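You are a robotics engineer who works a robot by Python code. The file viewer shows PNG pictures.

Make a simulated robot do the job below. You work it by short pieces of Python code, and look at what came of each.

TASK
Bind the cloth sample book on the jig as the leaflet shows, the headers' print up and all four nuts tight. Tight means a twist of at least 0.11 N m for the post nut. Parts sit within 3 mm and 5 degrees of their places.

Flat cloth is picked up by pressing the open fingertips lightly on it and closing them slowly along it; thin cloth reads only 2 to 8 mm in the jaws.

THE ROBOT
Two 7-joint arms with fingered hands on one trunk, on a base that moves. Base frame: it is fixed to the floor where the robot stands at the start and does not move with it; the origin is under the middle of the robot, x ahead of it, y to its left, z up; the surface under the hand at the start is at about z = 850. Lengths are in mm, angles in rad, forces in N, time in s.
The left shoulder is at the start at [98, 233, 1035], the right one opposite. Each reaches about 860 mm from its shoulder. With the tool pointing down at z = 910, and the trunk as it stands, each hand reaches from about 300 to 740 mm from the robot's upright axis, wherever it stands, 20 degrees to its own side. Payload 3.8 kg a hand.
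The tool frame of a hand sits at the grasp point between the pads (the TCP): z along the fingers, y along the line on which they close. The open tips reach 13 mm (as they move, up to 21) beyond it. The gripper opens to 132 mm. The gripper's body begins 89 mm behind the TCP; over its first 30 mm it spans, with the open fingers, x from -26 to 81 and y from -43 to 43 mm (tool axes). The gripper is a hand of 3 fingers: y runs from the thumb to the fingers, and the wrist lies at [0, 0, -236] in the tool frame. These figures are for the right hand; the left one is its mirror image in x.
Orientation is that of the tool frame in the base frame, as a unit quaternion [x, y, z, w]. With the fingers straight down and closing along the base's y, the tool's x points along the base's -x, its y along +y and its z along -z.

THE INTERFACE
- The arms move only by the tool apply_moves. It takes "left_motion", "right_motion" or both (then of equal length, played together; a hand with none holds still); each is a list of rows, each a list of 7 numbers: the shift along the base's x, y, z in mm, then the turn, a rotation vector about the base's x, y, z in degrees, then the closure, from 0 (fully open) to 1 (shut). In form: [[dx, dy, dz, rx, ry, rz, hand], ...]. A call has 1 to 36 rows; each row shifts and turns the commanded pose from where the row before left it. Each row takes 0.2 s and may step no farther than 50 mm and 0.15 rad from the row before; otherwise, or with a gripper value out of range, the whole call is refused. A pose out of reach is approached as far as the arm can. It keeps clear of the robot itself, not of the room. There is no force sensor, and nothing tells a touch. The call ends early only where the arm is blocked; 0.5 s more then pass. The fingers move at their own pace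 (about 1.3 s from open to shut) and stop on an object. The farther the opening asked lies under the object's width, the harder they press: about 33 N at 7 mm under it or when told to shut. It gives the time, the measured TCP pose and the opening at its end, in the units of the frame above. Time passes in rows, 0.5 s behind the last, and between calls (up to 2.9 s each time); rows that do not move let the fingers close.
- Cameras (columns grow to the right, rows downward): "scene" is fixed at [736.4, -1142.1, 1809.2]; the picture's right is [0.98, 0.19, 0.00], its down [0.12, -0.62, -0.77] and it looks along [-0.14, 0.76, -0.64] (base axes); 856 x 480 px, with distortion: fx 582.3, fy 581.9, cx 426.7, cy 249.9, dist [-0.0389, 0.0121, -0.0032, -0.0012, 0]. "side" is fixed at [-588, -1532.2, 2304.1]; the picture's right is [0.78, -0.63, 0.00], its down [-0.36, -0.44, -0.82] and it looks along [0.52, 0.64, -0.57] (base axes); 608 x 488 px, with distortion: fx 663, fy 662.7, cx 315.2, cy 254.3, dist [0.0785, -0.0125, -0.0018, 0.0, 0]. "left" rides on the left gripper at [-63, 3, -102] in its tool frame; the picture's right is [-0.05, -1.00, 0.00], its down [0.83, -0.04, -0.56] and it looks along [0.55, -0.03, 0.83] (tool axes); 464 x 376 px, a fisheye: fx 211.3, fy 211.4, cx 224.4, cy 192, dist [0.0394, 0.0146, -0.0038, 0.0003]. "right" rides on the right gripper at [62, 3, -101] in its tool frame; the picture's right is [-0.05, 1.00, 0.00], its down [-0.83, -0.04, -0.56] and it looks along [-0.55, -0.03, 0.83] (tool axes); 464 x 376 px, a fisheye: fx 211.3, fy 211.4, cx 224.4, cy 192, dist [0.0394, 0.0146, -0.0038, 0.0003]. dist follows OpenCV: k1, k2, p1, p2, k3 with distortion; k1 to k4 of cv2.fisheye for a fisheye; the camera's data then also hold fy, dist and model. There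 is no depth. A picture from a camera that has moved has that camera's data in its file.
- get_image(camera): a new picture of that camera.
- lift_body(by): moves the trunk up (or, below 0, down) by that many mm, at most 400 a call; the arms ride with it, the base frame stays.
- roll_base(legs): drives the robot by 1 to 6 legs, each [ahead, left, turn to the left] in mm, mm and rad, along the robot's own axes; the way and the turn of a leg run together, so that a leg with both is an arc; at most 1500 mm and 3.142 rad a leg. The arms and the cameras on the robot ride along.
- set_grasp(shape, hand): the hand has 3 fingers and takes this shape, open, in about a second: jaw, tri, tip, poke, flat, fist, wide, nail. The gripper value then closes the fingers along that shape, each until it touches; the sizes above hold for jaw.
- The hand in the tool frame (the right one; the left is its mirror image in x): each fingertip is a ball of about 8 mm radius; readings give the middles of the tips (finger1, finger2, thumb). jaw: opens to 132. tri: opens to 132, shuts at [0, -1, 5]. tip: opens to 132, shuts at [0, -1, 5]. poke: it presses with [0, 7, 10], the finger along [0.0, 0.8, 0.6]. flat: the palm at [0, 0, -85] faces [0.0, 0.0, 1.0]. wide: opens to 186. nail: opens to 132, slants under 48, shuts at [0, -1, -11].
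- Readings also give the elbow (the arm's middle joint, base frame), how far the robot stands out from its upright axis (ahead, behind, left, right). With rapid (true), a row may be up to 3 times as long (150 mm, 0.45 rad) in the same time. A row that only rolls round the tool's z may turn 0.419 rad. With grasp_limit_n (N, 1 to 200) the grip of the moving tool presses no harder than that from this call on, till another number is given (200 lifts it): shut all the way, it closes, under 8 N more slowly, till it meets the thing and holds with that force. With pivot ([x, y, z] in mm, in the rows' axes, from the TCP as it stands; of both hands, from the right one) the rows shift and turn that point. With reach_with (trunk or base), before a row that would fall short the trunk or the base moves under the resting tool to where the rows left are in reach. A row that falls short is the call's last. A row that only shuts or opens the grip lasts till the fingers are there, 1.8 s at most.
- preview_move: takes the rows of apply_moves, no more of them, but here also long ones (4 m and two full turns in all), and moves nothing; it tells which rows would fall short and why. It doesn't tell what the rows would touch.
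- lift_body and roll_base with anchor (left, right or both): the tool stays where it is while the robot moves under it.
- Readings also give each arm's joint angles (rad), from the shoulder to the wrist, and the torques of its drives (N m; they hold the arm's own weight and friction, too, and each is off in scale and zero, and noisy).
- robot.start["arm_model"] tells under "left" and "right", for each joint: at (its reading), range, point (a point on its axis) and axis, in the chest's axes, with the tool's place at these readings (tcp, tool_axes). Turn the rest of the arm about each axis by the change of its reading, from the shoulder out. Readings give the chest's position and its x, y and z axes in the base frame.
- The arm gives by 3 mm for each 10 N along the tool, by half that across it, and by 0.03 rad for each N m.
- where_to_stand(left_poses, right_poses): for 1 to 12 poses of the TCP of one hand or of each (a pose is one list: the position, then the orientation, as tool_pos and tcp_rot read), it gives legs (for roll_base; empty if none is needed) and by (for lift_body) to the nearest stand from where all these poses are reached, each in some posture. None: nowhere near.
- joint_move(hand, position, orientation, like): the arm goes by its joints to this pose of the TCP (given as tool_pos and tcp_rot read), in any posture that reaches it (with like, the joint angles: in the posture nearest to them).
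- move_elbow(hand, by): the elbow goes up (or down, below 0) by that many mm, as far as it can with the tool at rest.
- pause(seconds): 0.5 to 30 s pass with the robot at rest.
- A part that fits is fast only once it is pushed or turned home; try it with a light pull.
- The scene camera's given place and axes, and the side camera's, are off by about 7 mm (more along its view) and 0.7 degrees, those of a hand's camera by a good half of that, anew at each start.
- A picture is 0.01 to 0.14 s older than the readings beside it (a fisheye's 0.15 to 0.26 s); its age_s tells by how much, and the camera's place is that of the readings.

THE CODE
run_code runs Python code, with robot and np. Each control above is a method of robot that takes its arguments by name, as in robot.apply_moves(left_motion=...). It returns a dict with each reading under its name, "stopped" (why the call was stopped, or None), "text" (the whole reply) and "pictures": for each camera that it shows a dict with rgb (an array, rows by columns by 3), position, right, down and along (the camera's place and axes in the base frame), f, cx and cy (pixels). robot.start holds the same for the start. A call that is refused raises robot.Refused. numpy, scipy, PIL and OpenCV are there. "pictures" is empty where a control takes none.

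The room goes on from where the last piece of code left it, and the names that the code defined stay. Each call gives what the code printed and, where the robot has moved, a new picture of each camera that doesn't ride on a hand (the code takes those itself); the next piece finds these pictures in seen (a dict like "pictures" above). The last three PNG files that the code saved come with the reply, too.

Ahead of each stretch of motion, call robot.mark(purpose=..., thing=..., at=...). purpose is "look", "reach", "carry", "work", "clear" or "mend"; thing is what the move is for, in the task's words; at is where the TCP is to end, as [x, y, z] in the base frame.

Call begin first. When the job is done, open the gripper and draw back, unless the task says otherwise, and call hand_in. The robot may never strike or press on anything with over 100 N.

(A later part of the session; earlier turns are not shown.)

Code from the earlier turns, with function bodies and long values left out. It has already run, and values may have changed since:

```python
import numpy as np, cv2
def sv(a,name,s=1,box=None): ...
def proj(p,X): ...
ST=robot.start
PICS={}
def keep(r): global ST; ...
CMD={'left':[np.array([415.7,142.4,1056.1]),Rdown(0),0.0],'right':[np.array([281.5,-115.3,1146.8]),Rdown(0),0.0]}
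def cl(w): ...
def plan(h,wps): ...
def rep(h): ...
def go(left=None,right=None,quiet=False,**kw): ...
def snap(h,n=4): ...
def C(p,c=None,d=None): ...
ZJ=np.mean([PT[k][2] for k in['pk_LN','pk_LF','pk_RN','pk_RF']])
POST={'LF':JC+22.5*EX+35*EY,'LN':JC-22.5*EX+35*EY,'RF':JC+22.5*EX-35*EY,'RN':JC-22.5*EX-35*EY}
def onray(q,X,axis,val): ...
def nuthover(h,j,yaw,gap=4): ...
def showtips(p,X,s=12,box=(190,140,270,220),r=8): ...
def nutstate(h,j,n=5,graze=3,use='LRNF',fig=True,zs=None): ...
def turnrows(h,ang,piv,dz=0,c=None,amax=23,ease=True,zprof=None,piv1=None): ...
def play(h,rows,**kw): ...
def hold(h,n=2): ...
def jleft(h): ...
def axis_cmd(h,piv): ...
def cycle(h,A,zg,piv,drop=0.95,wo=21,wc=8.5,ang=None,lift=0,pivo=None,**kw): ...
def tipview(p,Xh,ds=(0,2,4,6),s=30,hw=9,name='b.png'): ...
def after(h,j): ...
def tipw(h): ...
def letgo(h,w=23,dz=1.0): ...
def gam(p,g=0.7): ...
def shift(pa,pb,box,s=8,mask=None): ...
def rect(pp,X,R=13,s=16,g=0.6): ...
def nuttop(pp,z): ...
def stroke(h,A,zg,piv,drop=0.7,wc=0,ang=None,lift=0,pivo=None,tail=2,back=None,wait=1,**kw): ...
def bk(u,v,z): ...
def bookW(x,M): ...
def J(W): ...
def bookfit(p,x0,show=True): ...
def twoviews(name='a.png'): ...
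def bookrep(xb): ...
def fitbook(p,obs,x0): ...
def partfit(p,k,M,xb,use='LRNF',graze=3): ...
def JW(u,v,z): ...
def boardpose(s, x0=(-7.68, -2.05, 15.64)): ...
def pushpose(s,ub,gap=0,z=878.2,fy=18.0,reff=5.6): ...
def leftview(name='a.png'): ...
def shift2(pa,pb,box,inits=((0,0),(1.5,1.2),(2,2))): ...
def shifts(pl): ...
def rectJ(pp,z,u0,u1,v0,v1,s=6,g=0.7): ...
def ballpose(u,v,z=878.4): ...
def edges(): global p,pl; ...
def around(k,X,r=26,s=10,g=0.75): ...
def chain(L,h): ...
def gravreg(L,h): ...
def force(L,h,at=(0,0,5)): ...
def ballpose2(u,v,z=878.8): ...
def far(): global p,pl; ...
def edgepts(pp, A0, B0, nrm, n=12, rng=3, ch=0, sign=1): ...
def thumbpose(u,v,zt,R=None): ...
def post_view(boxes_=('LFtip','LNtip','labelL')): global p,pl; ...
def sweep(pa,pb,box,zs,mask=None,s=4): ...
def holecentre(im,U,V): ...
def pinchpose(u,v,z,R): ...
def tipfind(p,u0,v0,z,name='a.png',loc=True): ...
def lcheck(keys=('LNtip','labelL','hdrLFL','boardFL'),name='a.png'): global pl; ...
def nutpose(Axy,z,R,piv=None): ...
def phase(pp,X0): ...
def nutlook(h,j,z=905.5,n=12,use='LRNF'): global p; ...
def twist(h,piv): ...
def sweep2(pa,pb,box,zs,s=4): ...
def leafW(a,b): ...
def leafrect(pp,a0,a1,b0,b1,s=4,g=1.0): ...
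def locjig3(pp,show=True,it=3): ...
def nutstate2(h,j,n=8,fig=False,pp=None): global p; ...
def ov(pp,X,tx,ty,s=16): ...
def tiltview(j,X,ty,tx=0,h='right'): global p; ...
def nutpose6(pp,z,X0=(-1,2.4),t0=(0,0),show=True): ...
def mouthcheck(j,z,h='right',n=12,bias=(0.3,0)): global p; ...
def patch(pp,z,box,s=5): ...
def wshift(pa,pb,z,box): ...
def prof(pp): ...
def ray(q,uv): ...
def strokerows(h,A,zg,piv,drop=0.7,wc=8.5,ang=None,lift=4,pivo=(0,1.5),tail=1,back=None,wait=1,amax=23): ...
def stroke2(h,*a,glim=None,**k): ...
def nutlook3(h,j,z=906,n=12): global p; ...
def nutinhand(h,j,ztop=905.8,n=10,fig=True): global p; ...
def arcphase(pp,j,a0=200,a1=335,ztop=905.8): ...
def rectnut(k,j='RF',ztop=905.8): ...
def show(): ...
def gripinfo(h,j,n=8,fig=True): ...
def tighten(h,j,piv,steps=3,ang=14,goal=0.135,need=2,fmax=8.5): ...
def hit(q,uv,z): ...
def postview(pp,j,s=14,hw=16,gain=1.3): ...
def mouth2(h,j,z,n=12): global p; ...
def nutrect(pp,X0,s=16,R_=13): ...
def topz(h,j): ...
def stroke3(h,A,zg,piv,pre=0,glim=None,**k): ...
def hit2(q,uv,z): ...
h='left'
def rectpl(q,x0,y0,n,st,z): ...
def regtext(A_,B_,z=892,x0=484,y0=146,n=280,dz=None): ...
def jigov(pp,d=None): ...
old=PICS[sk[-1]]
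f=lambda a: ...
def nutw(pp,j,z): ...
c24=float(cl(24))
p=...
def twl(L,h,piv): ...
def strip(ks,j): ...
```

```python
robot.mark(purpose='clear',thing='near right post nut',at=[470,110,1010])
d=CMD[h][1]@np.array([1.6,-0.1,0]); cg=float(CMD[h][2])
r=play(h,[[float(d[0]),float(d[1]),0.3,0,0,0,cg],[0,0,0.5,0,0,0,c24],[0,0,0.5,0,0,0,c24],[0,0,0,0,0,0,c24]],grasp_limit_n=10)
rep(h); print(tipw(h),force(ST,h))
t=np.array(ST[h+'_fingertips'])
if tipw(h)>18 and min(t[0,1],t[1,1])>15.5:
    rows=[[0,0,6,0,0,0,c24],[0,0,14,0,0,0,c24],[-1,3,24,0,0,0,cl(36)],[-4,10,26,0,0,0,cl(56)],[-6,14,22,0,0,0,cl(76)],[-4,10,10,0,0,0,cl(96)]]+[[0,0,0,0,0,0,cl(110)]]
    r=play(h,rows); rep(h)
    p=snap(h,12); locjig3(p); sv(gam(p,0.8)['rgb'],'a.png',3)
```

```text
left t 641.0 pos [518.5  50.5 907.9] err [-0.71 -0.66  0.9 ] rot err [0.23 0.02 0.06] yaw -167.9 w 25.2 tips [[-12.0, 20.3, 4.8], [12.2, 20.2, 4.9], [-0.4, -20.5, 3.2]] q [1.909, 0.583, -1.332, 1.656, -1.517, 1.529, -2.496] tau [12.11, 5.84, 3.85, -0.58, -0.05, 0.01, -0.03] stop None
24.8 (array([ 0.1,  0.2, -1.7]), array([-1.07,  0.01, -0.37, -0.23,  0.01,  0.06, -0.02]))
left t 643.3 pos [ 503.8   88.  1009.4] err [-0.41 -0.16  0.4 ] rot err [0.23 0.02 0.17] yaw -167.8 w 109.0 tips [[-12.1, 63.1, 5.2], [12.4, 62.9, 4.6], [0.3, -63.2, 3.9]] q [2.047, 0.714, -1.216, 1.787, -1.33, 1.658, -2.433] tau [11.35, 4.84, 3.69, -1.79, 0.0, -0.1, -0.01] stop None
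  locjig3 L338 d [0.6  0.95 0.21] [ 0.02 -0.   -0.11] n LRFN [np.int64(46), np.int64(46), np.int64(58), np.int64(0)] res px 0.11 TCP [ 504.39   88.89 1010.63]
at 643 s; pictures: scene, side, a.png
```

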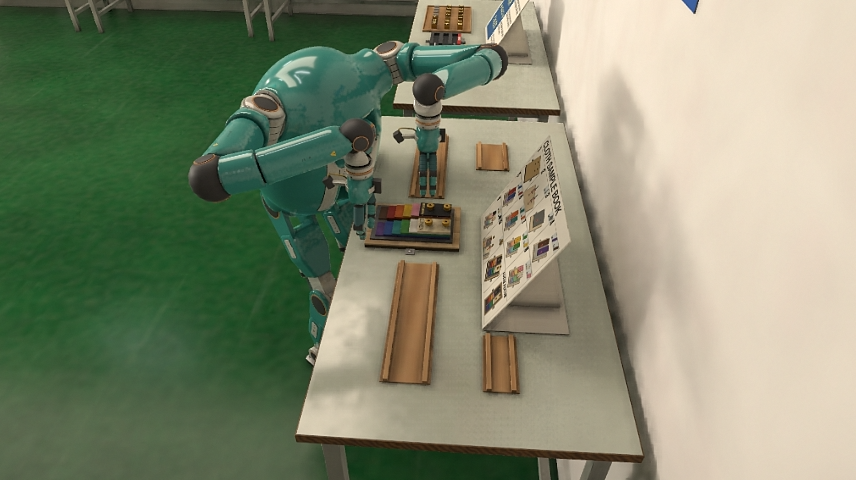

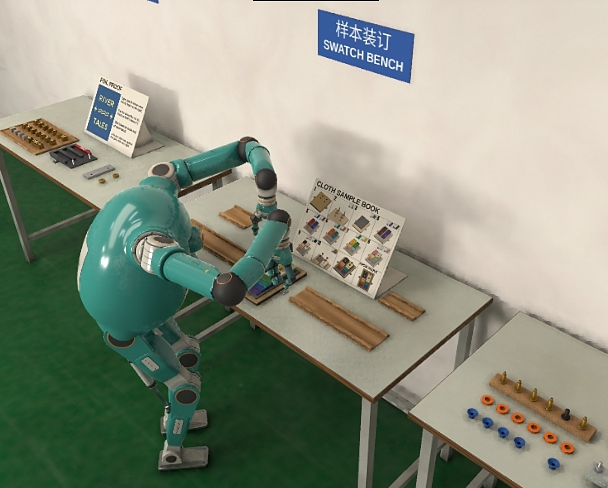

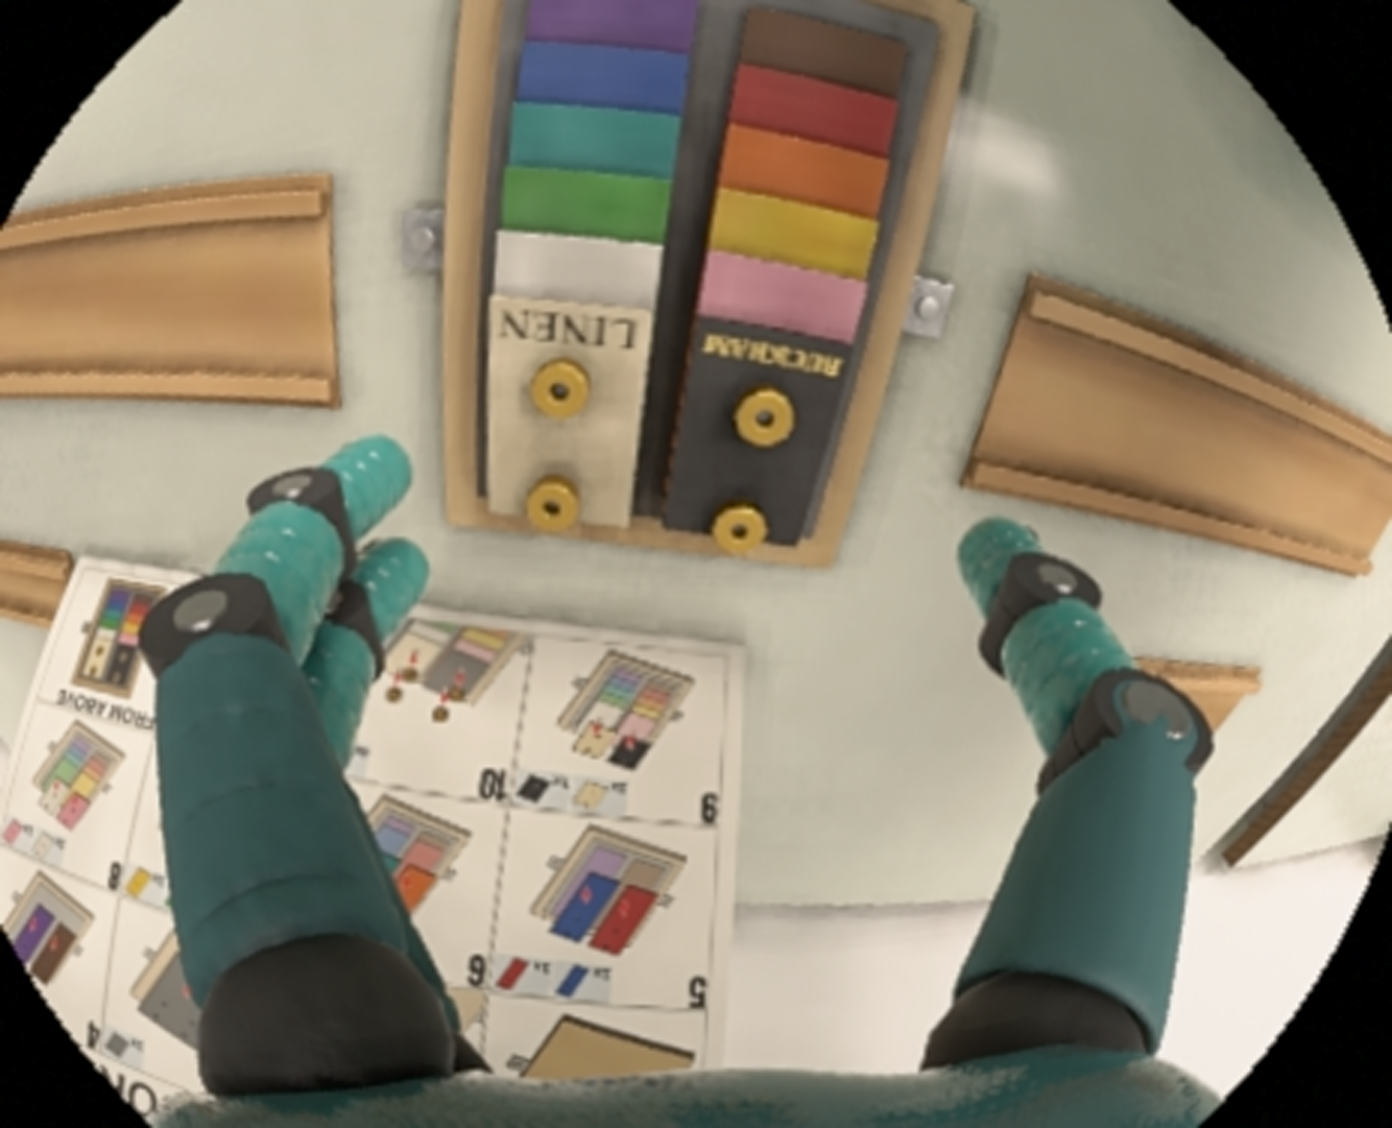

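```python
pl=p
for j in POST: nutw(pl,j,905.7)
# plan view of the finished book, in the jig's frame, at three heights
def planview(q,z,s=4):
    U,V=np.meshgrid(np.arange(45,-215,-1/s),np.arange(100,-100,-1/s),indexing='ij')
    O=JW(0,0,z); ex=JW(1,0,z)-O; ey=JW(0,1,z)-O
    W=O+U.reshape(-1,1)*ex+V.reshape(-1,1)*ey; uv=proj(C(q),W).astype(np.float32)
    return cv2.remap(q['rgb'],uv[:,0].reshape(U.shape),uv[:,1].reshape(U.shape),cv2.INTER_CUBIC)
sv(np.hstack([planview(pl,ZJ+3),planview(pl,892)]),'a.png')
s2=snap('scene',10)
box=(355,185,475,265)
sv(np.hstack([f(old['rgb']) if isinstance(old,dict) and 'rgb' in old else f(s2['rgb']),cv2.resize(s2['rgb'][185:265,355:475],None,fx=7,fy=7,interpolation=cv2.INTER_CUBIC)]),'b.png')
pr=snap('right',10); sv(gam(pr,0.8)['rgb'],'c.png',2.5)
```

```text
L338 LF 905.7 world [553.68 122.77 905.7 ] -post [ 1.01 -0.75] in hand [ 55.23 -22.47 105.04]
L338 LN 905.7 world [508.54 117.64 905.7 ] -post [ 0.32 -0.35] in hand [ 10.02 -26.9  105.03]
L338 RF 905.7 world [562.65  53.33 905.7 ] -post [0.95 0.12] in hand [ 49.46  47.31 104.8 ]
L338 RN 905.7 world [516.91  48.4  905.7 ] -post [-0.09  0.36] in hand [  3.69  42.56 104.79]
at 643 s; pictures: a.png, b.png, c.png
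```

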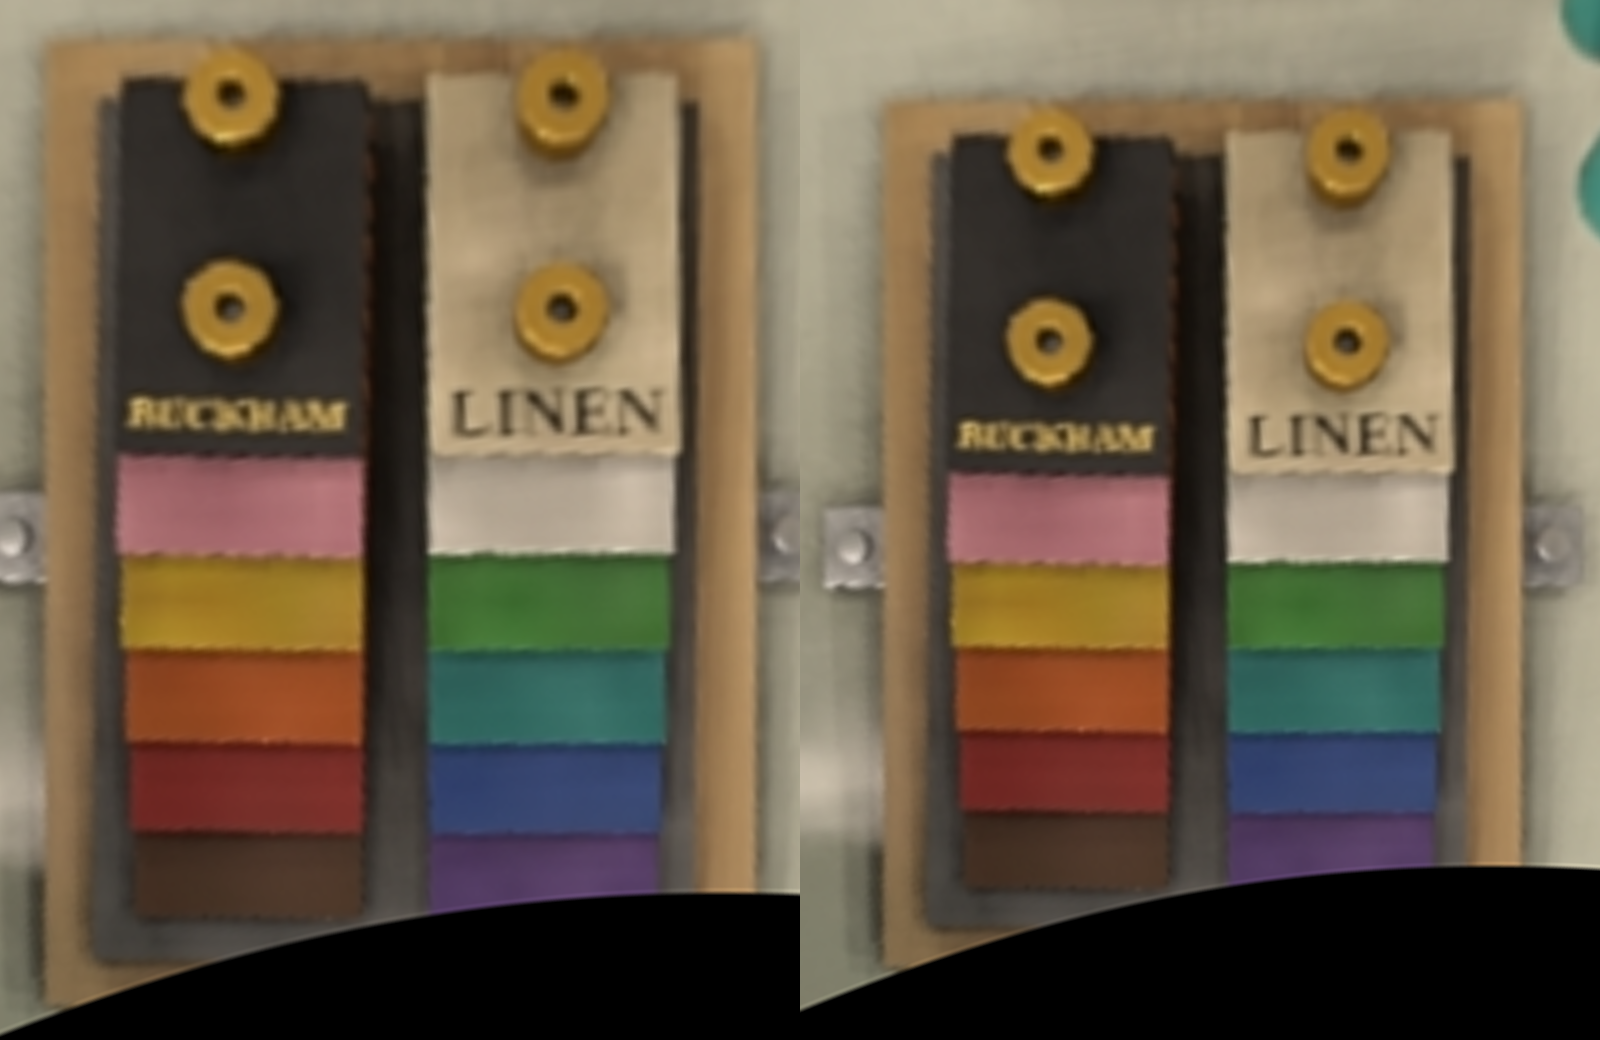

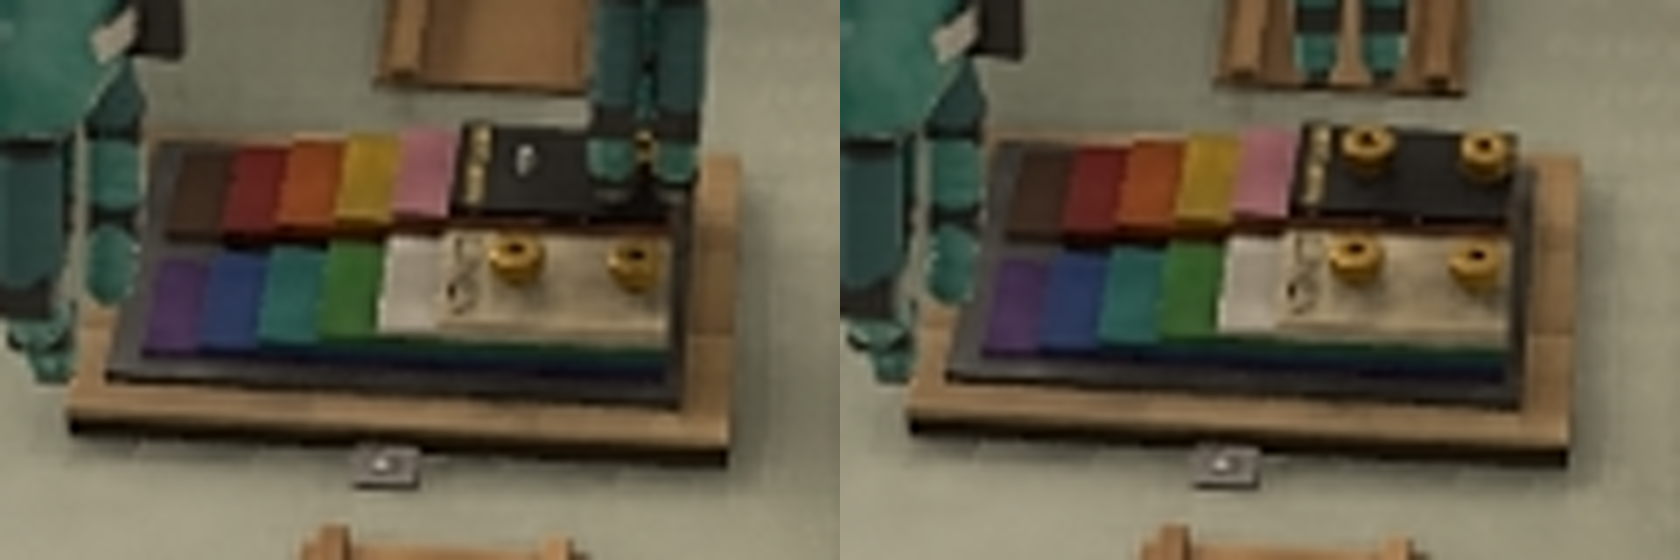

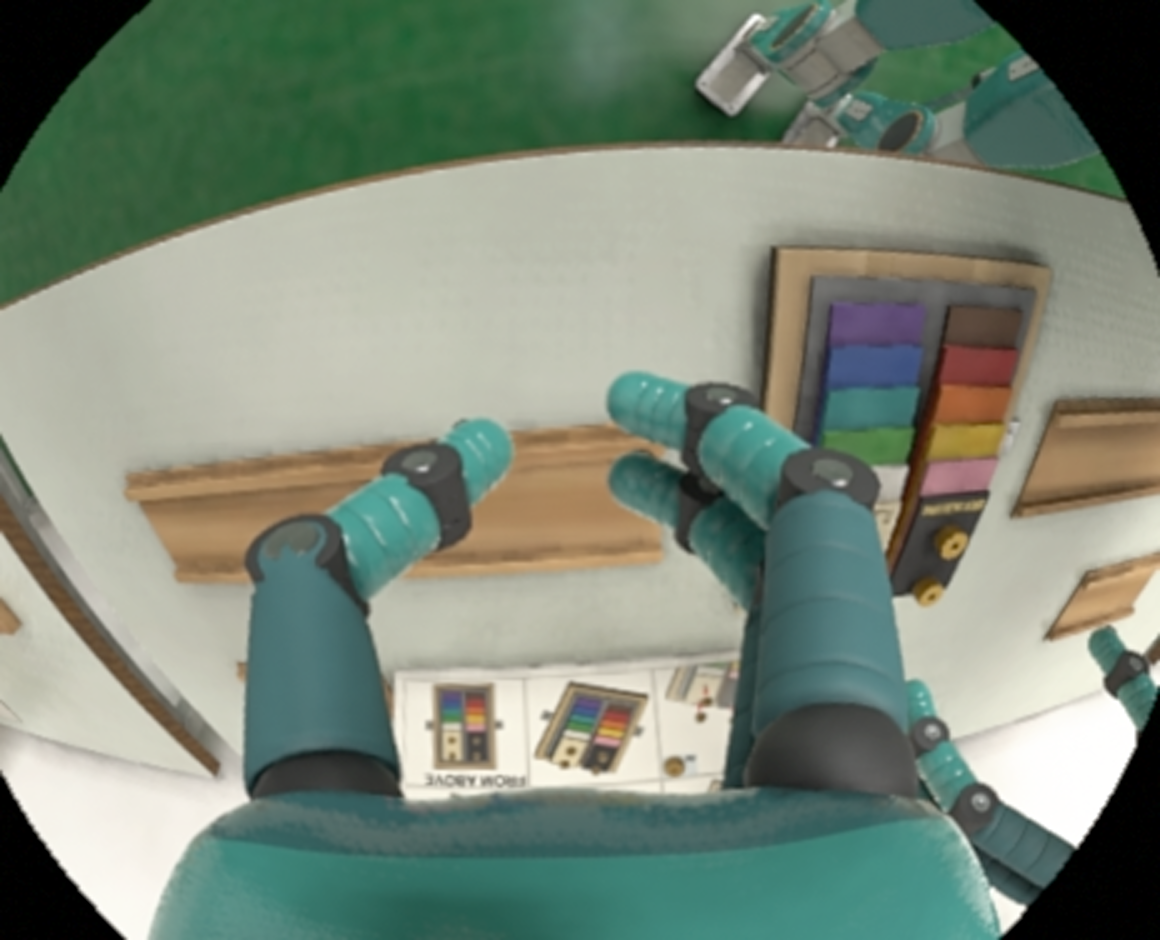

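```python
robot.mark(purpose='clear',thing='sample book',at=[470,250,1040])
wl=[dict(P=[470,250,1040],c=0.0,n=6)]; wr=[dict(d=[-10,0,20],c=0.0,n=6)]
o=robot.preview_move(left_motion=plan('left',wl),right_motion=plan('right',wr)); print(o['text'])
if 'every row' in o['text']: go(left=wl,right=wr)
s3=snap('scene',8); s0=robot.start['pictures']['scene']['rgb']
sv(np.hstack([cv2.resize(a[100:470,280:660],None,fx=2.4,fy=2.4,interpolation=cv2.INTER_CUBIC) for a in (s0,s3['rgb'])]),'a.png')
```

```text
every row is in reach
left fingertips at the last pose, as now bent (base frame): [[470.0, 185.0, 1037.0], [494.0, 190.0, 1037.0], [455.0, 312.0, 1038.0]]
right fingertips at the last pose, as now bent (base frame): [[377.0, -112.0, 1010.0], [401.0, -109.0, 1010.0], [392.0, -151.0, 1011.0]]
left t 645.2 pos [ 467.8  251.5 1041.4] err [-2.2  1.5  1.4] rot err [-0.01  0.11  0.17] yaw -167.8 w 131.1 tips [[-12.2, 74.2, 5.2], [12.7, 74.8, 4.9], [-0.3, -74.9, 3.8]] q [2.009, 1.138, -1.037, 2.347, -1.105, 1.658, -2.258] tau [8.5, 3.34, 2.32, -3.44, 0.05, 0.01, -0.11] stop None
right t 645.2 pos [ 389.8 -130.1 1015.6] err [-0.2 -0.1  0.6] rot err [ 0.13 -0.45 -0.19] yaw 4.8 w 114.5 tips [[11.8, 68.5, 4.7], [-11.3, 69.2, 7.2], [0.2, -71.2, 4.9]] q [1.635, 1.4, -0.892, 2.033, 1.813, -1.765, -1.119] tau [11.65, 4.39, 5.42, -1.27, -0.05, -0.07, 0.08] stop None
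at 645 s; pictures: scene, side, a.png
```

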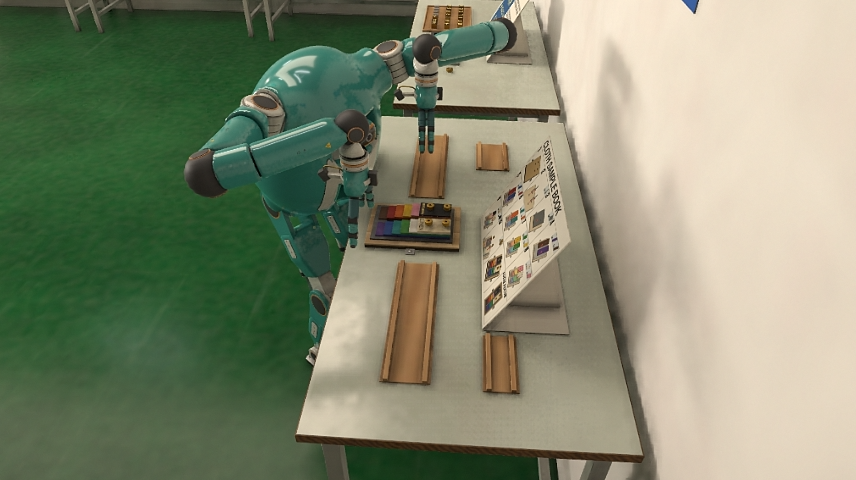

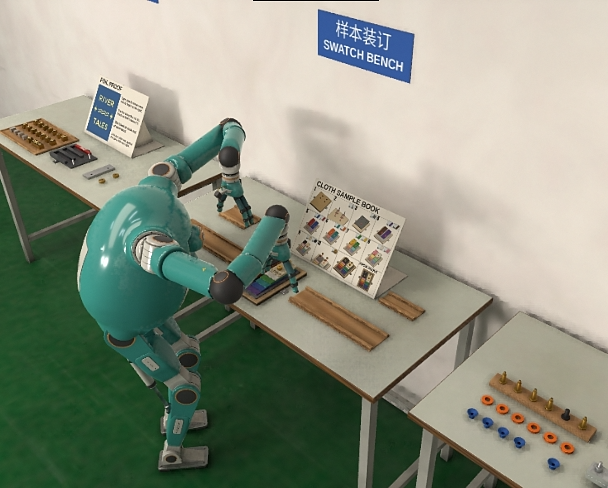

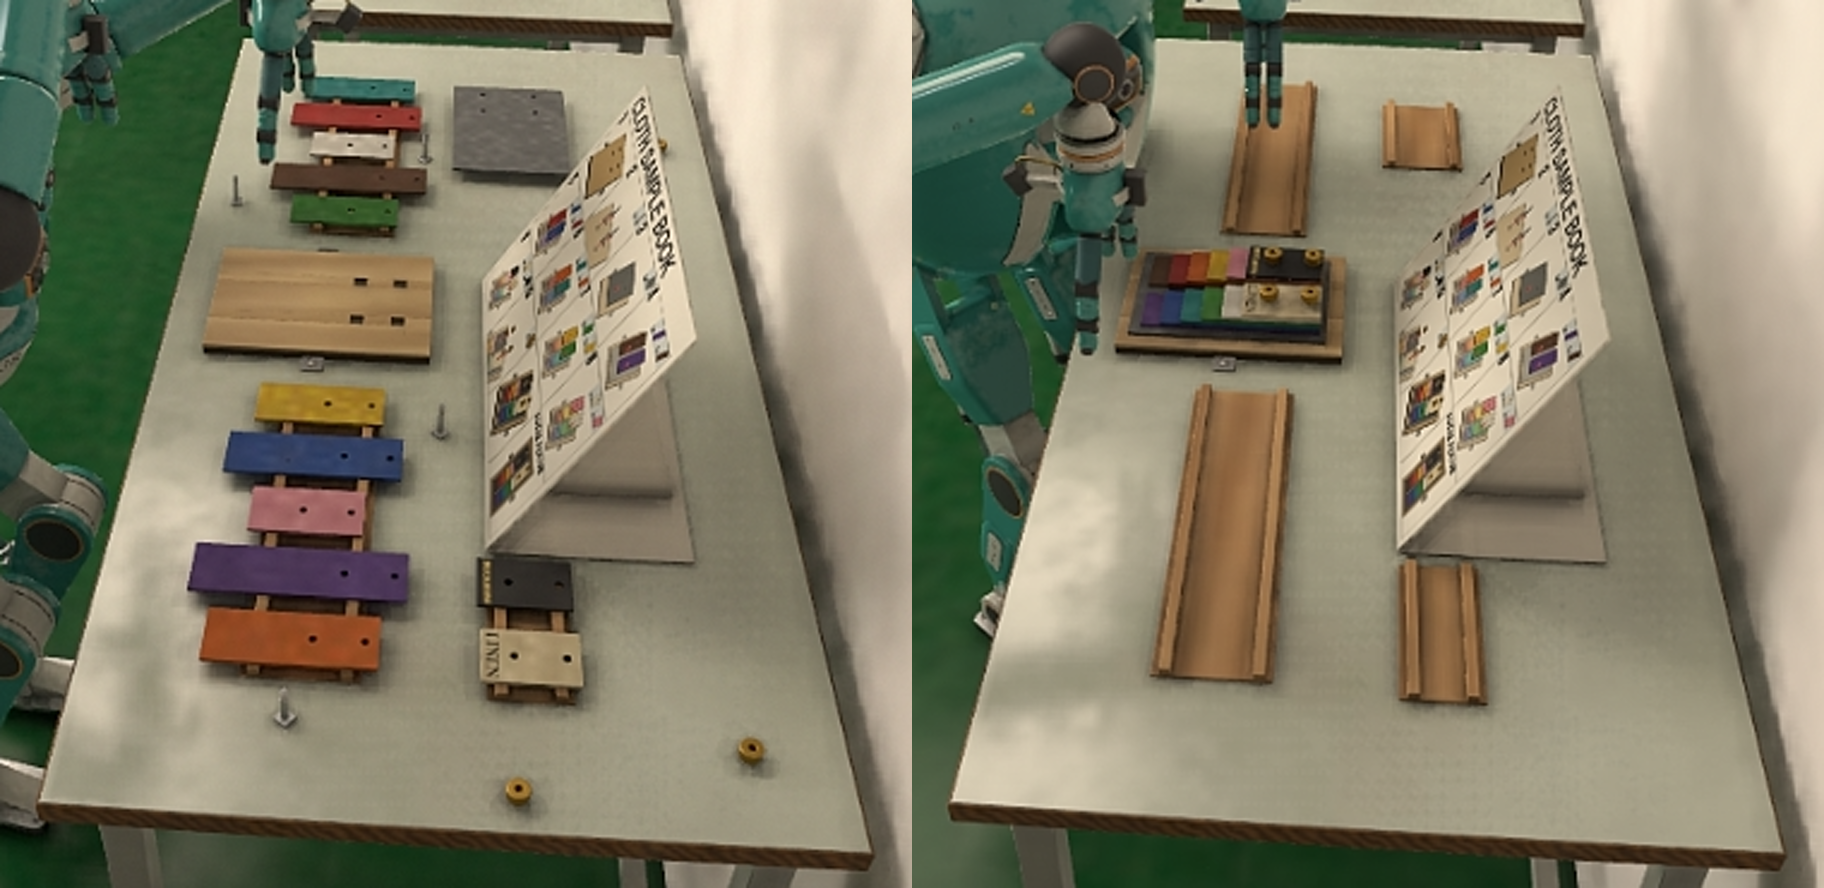

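Request:
hand_in()

```text
Handed in.
```

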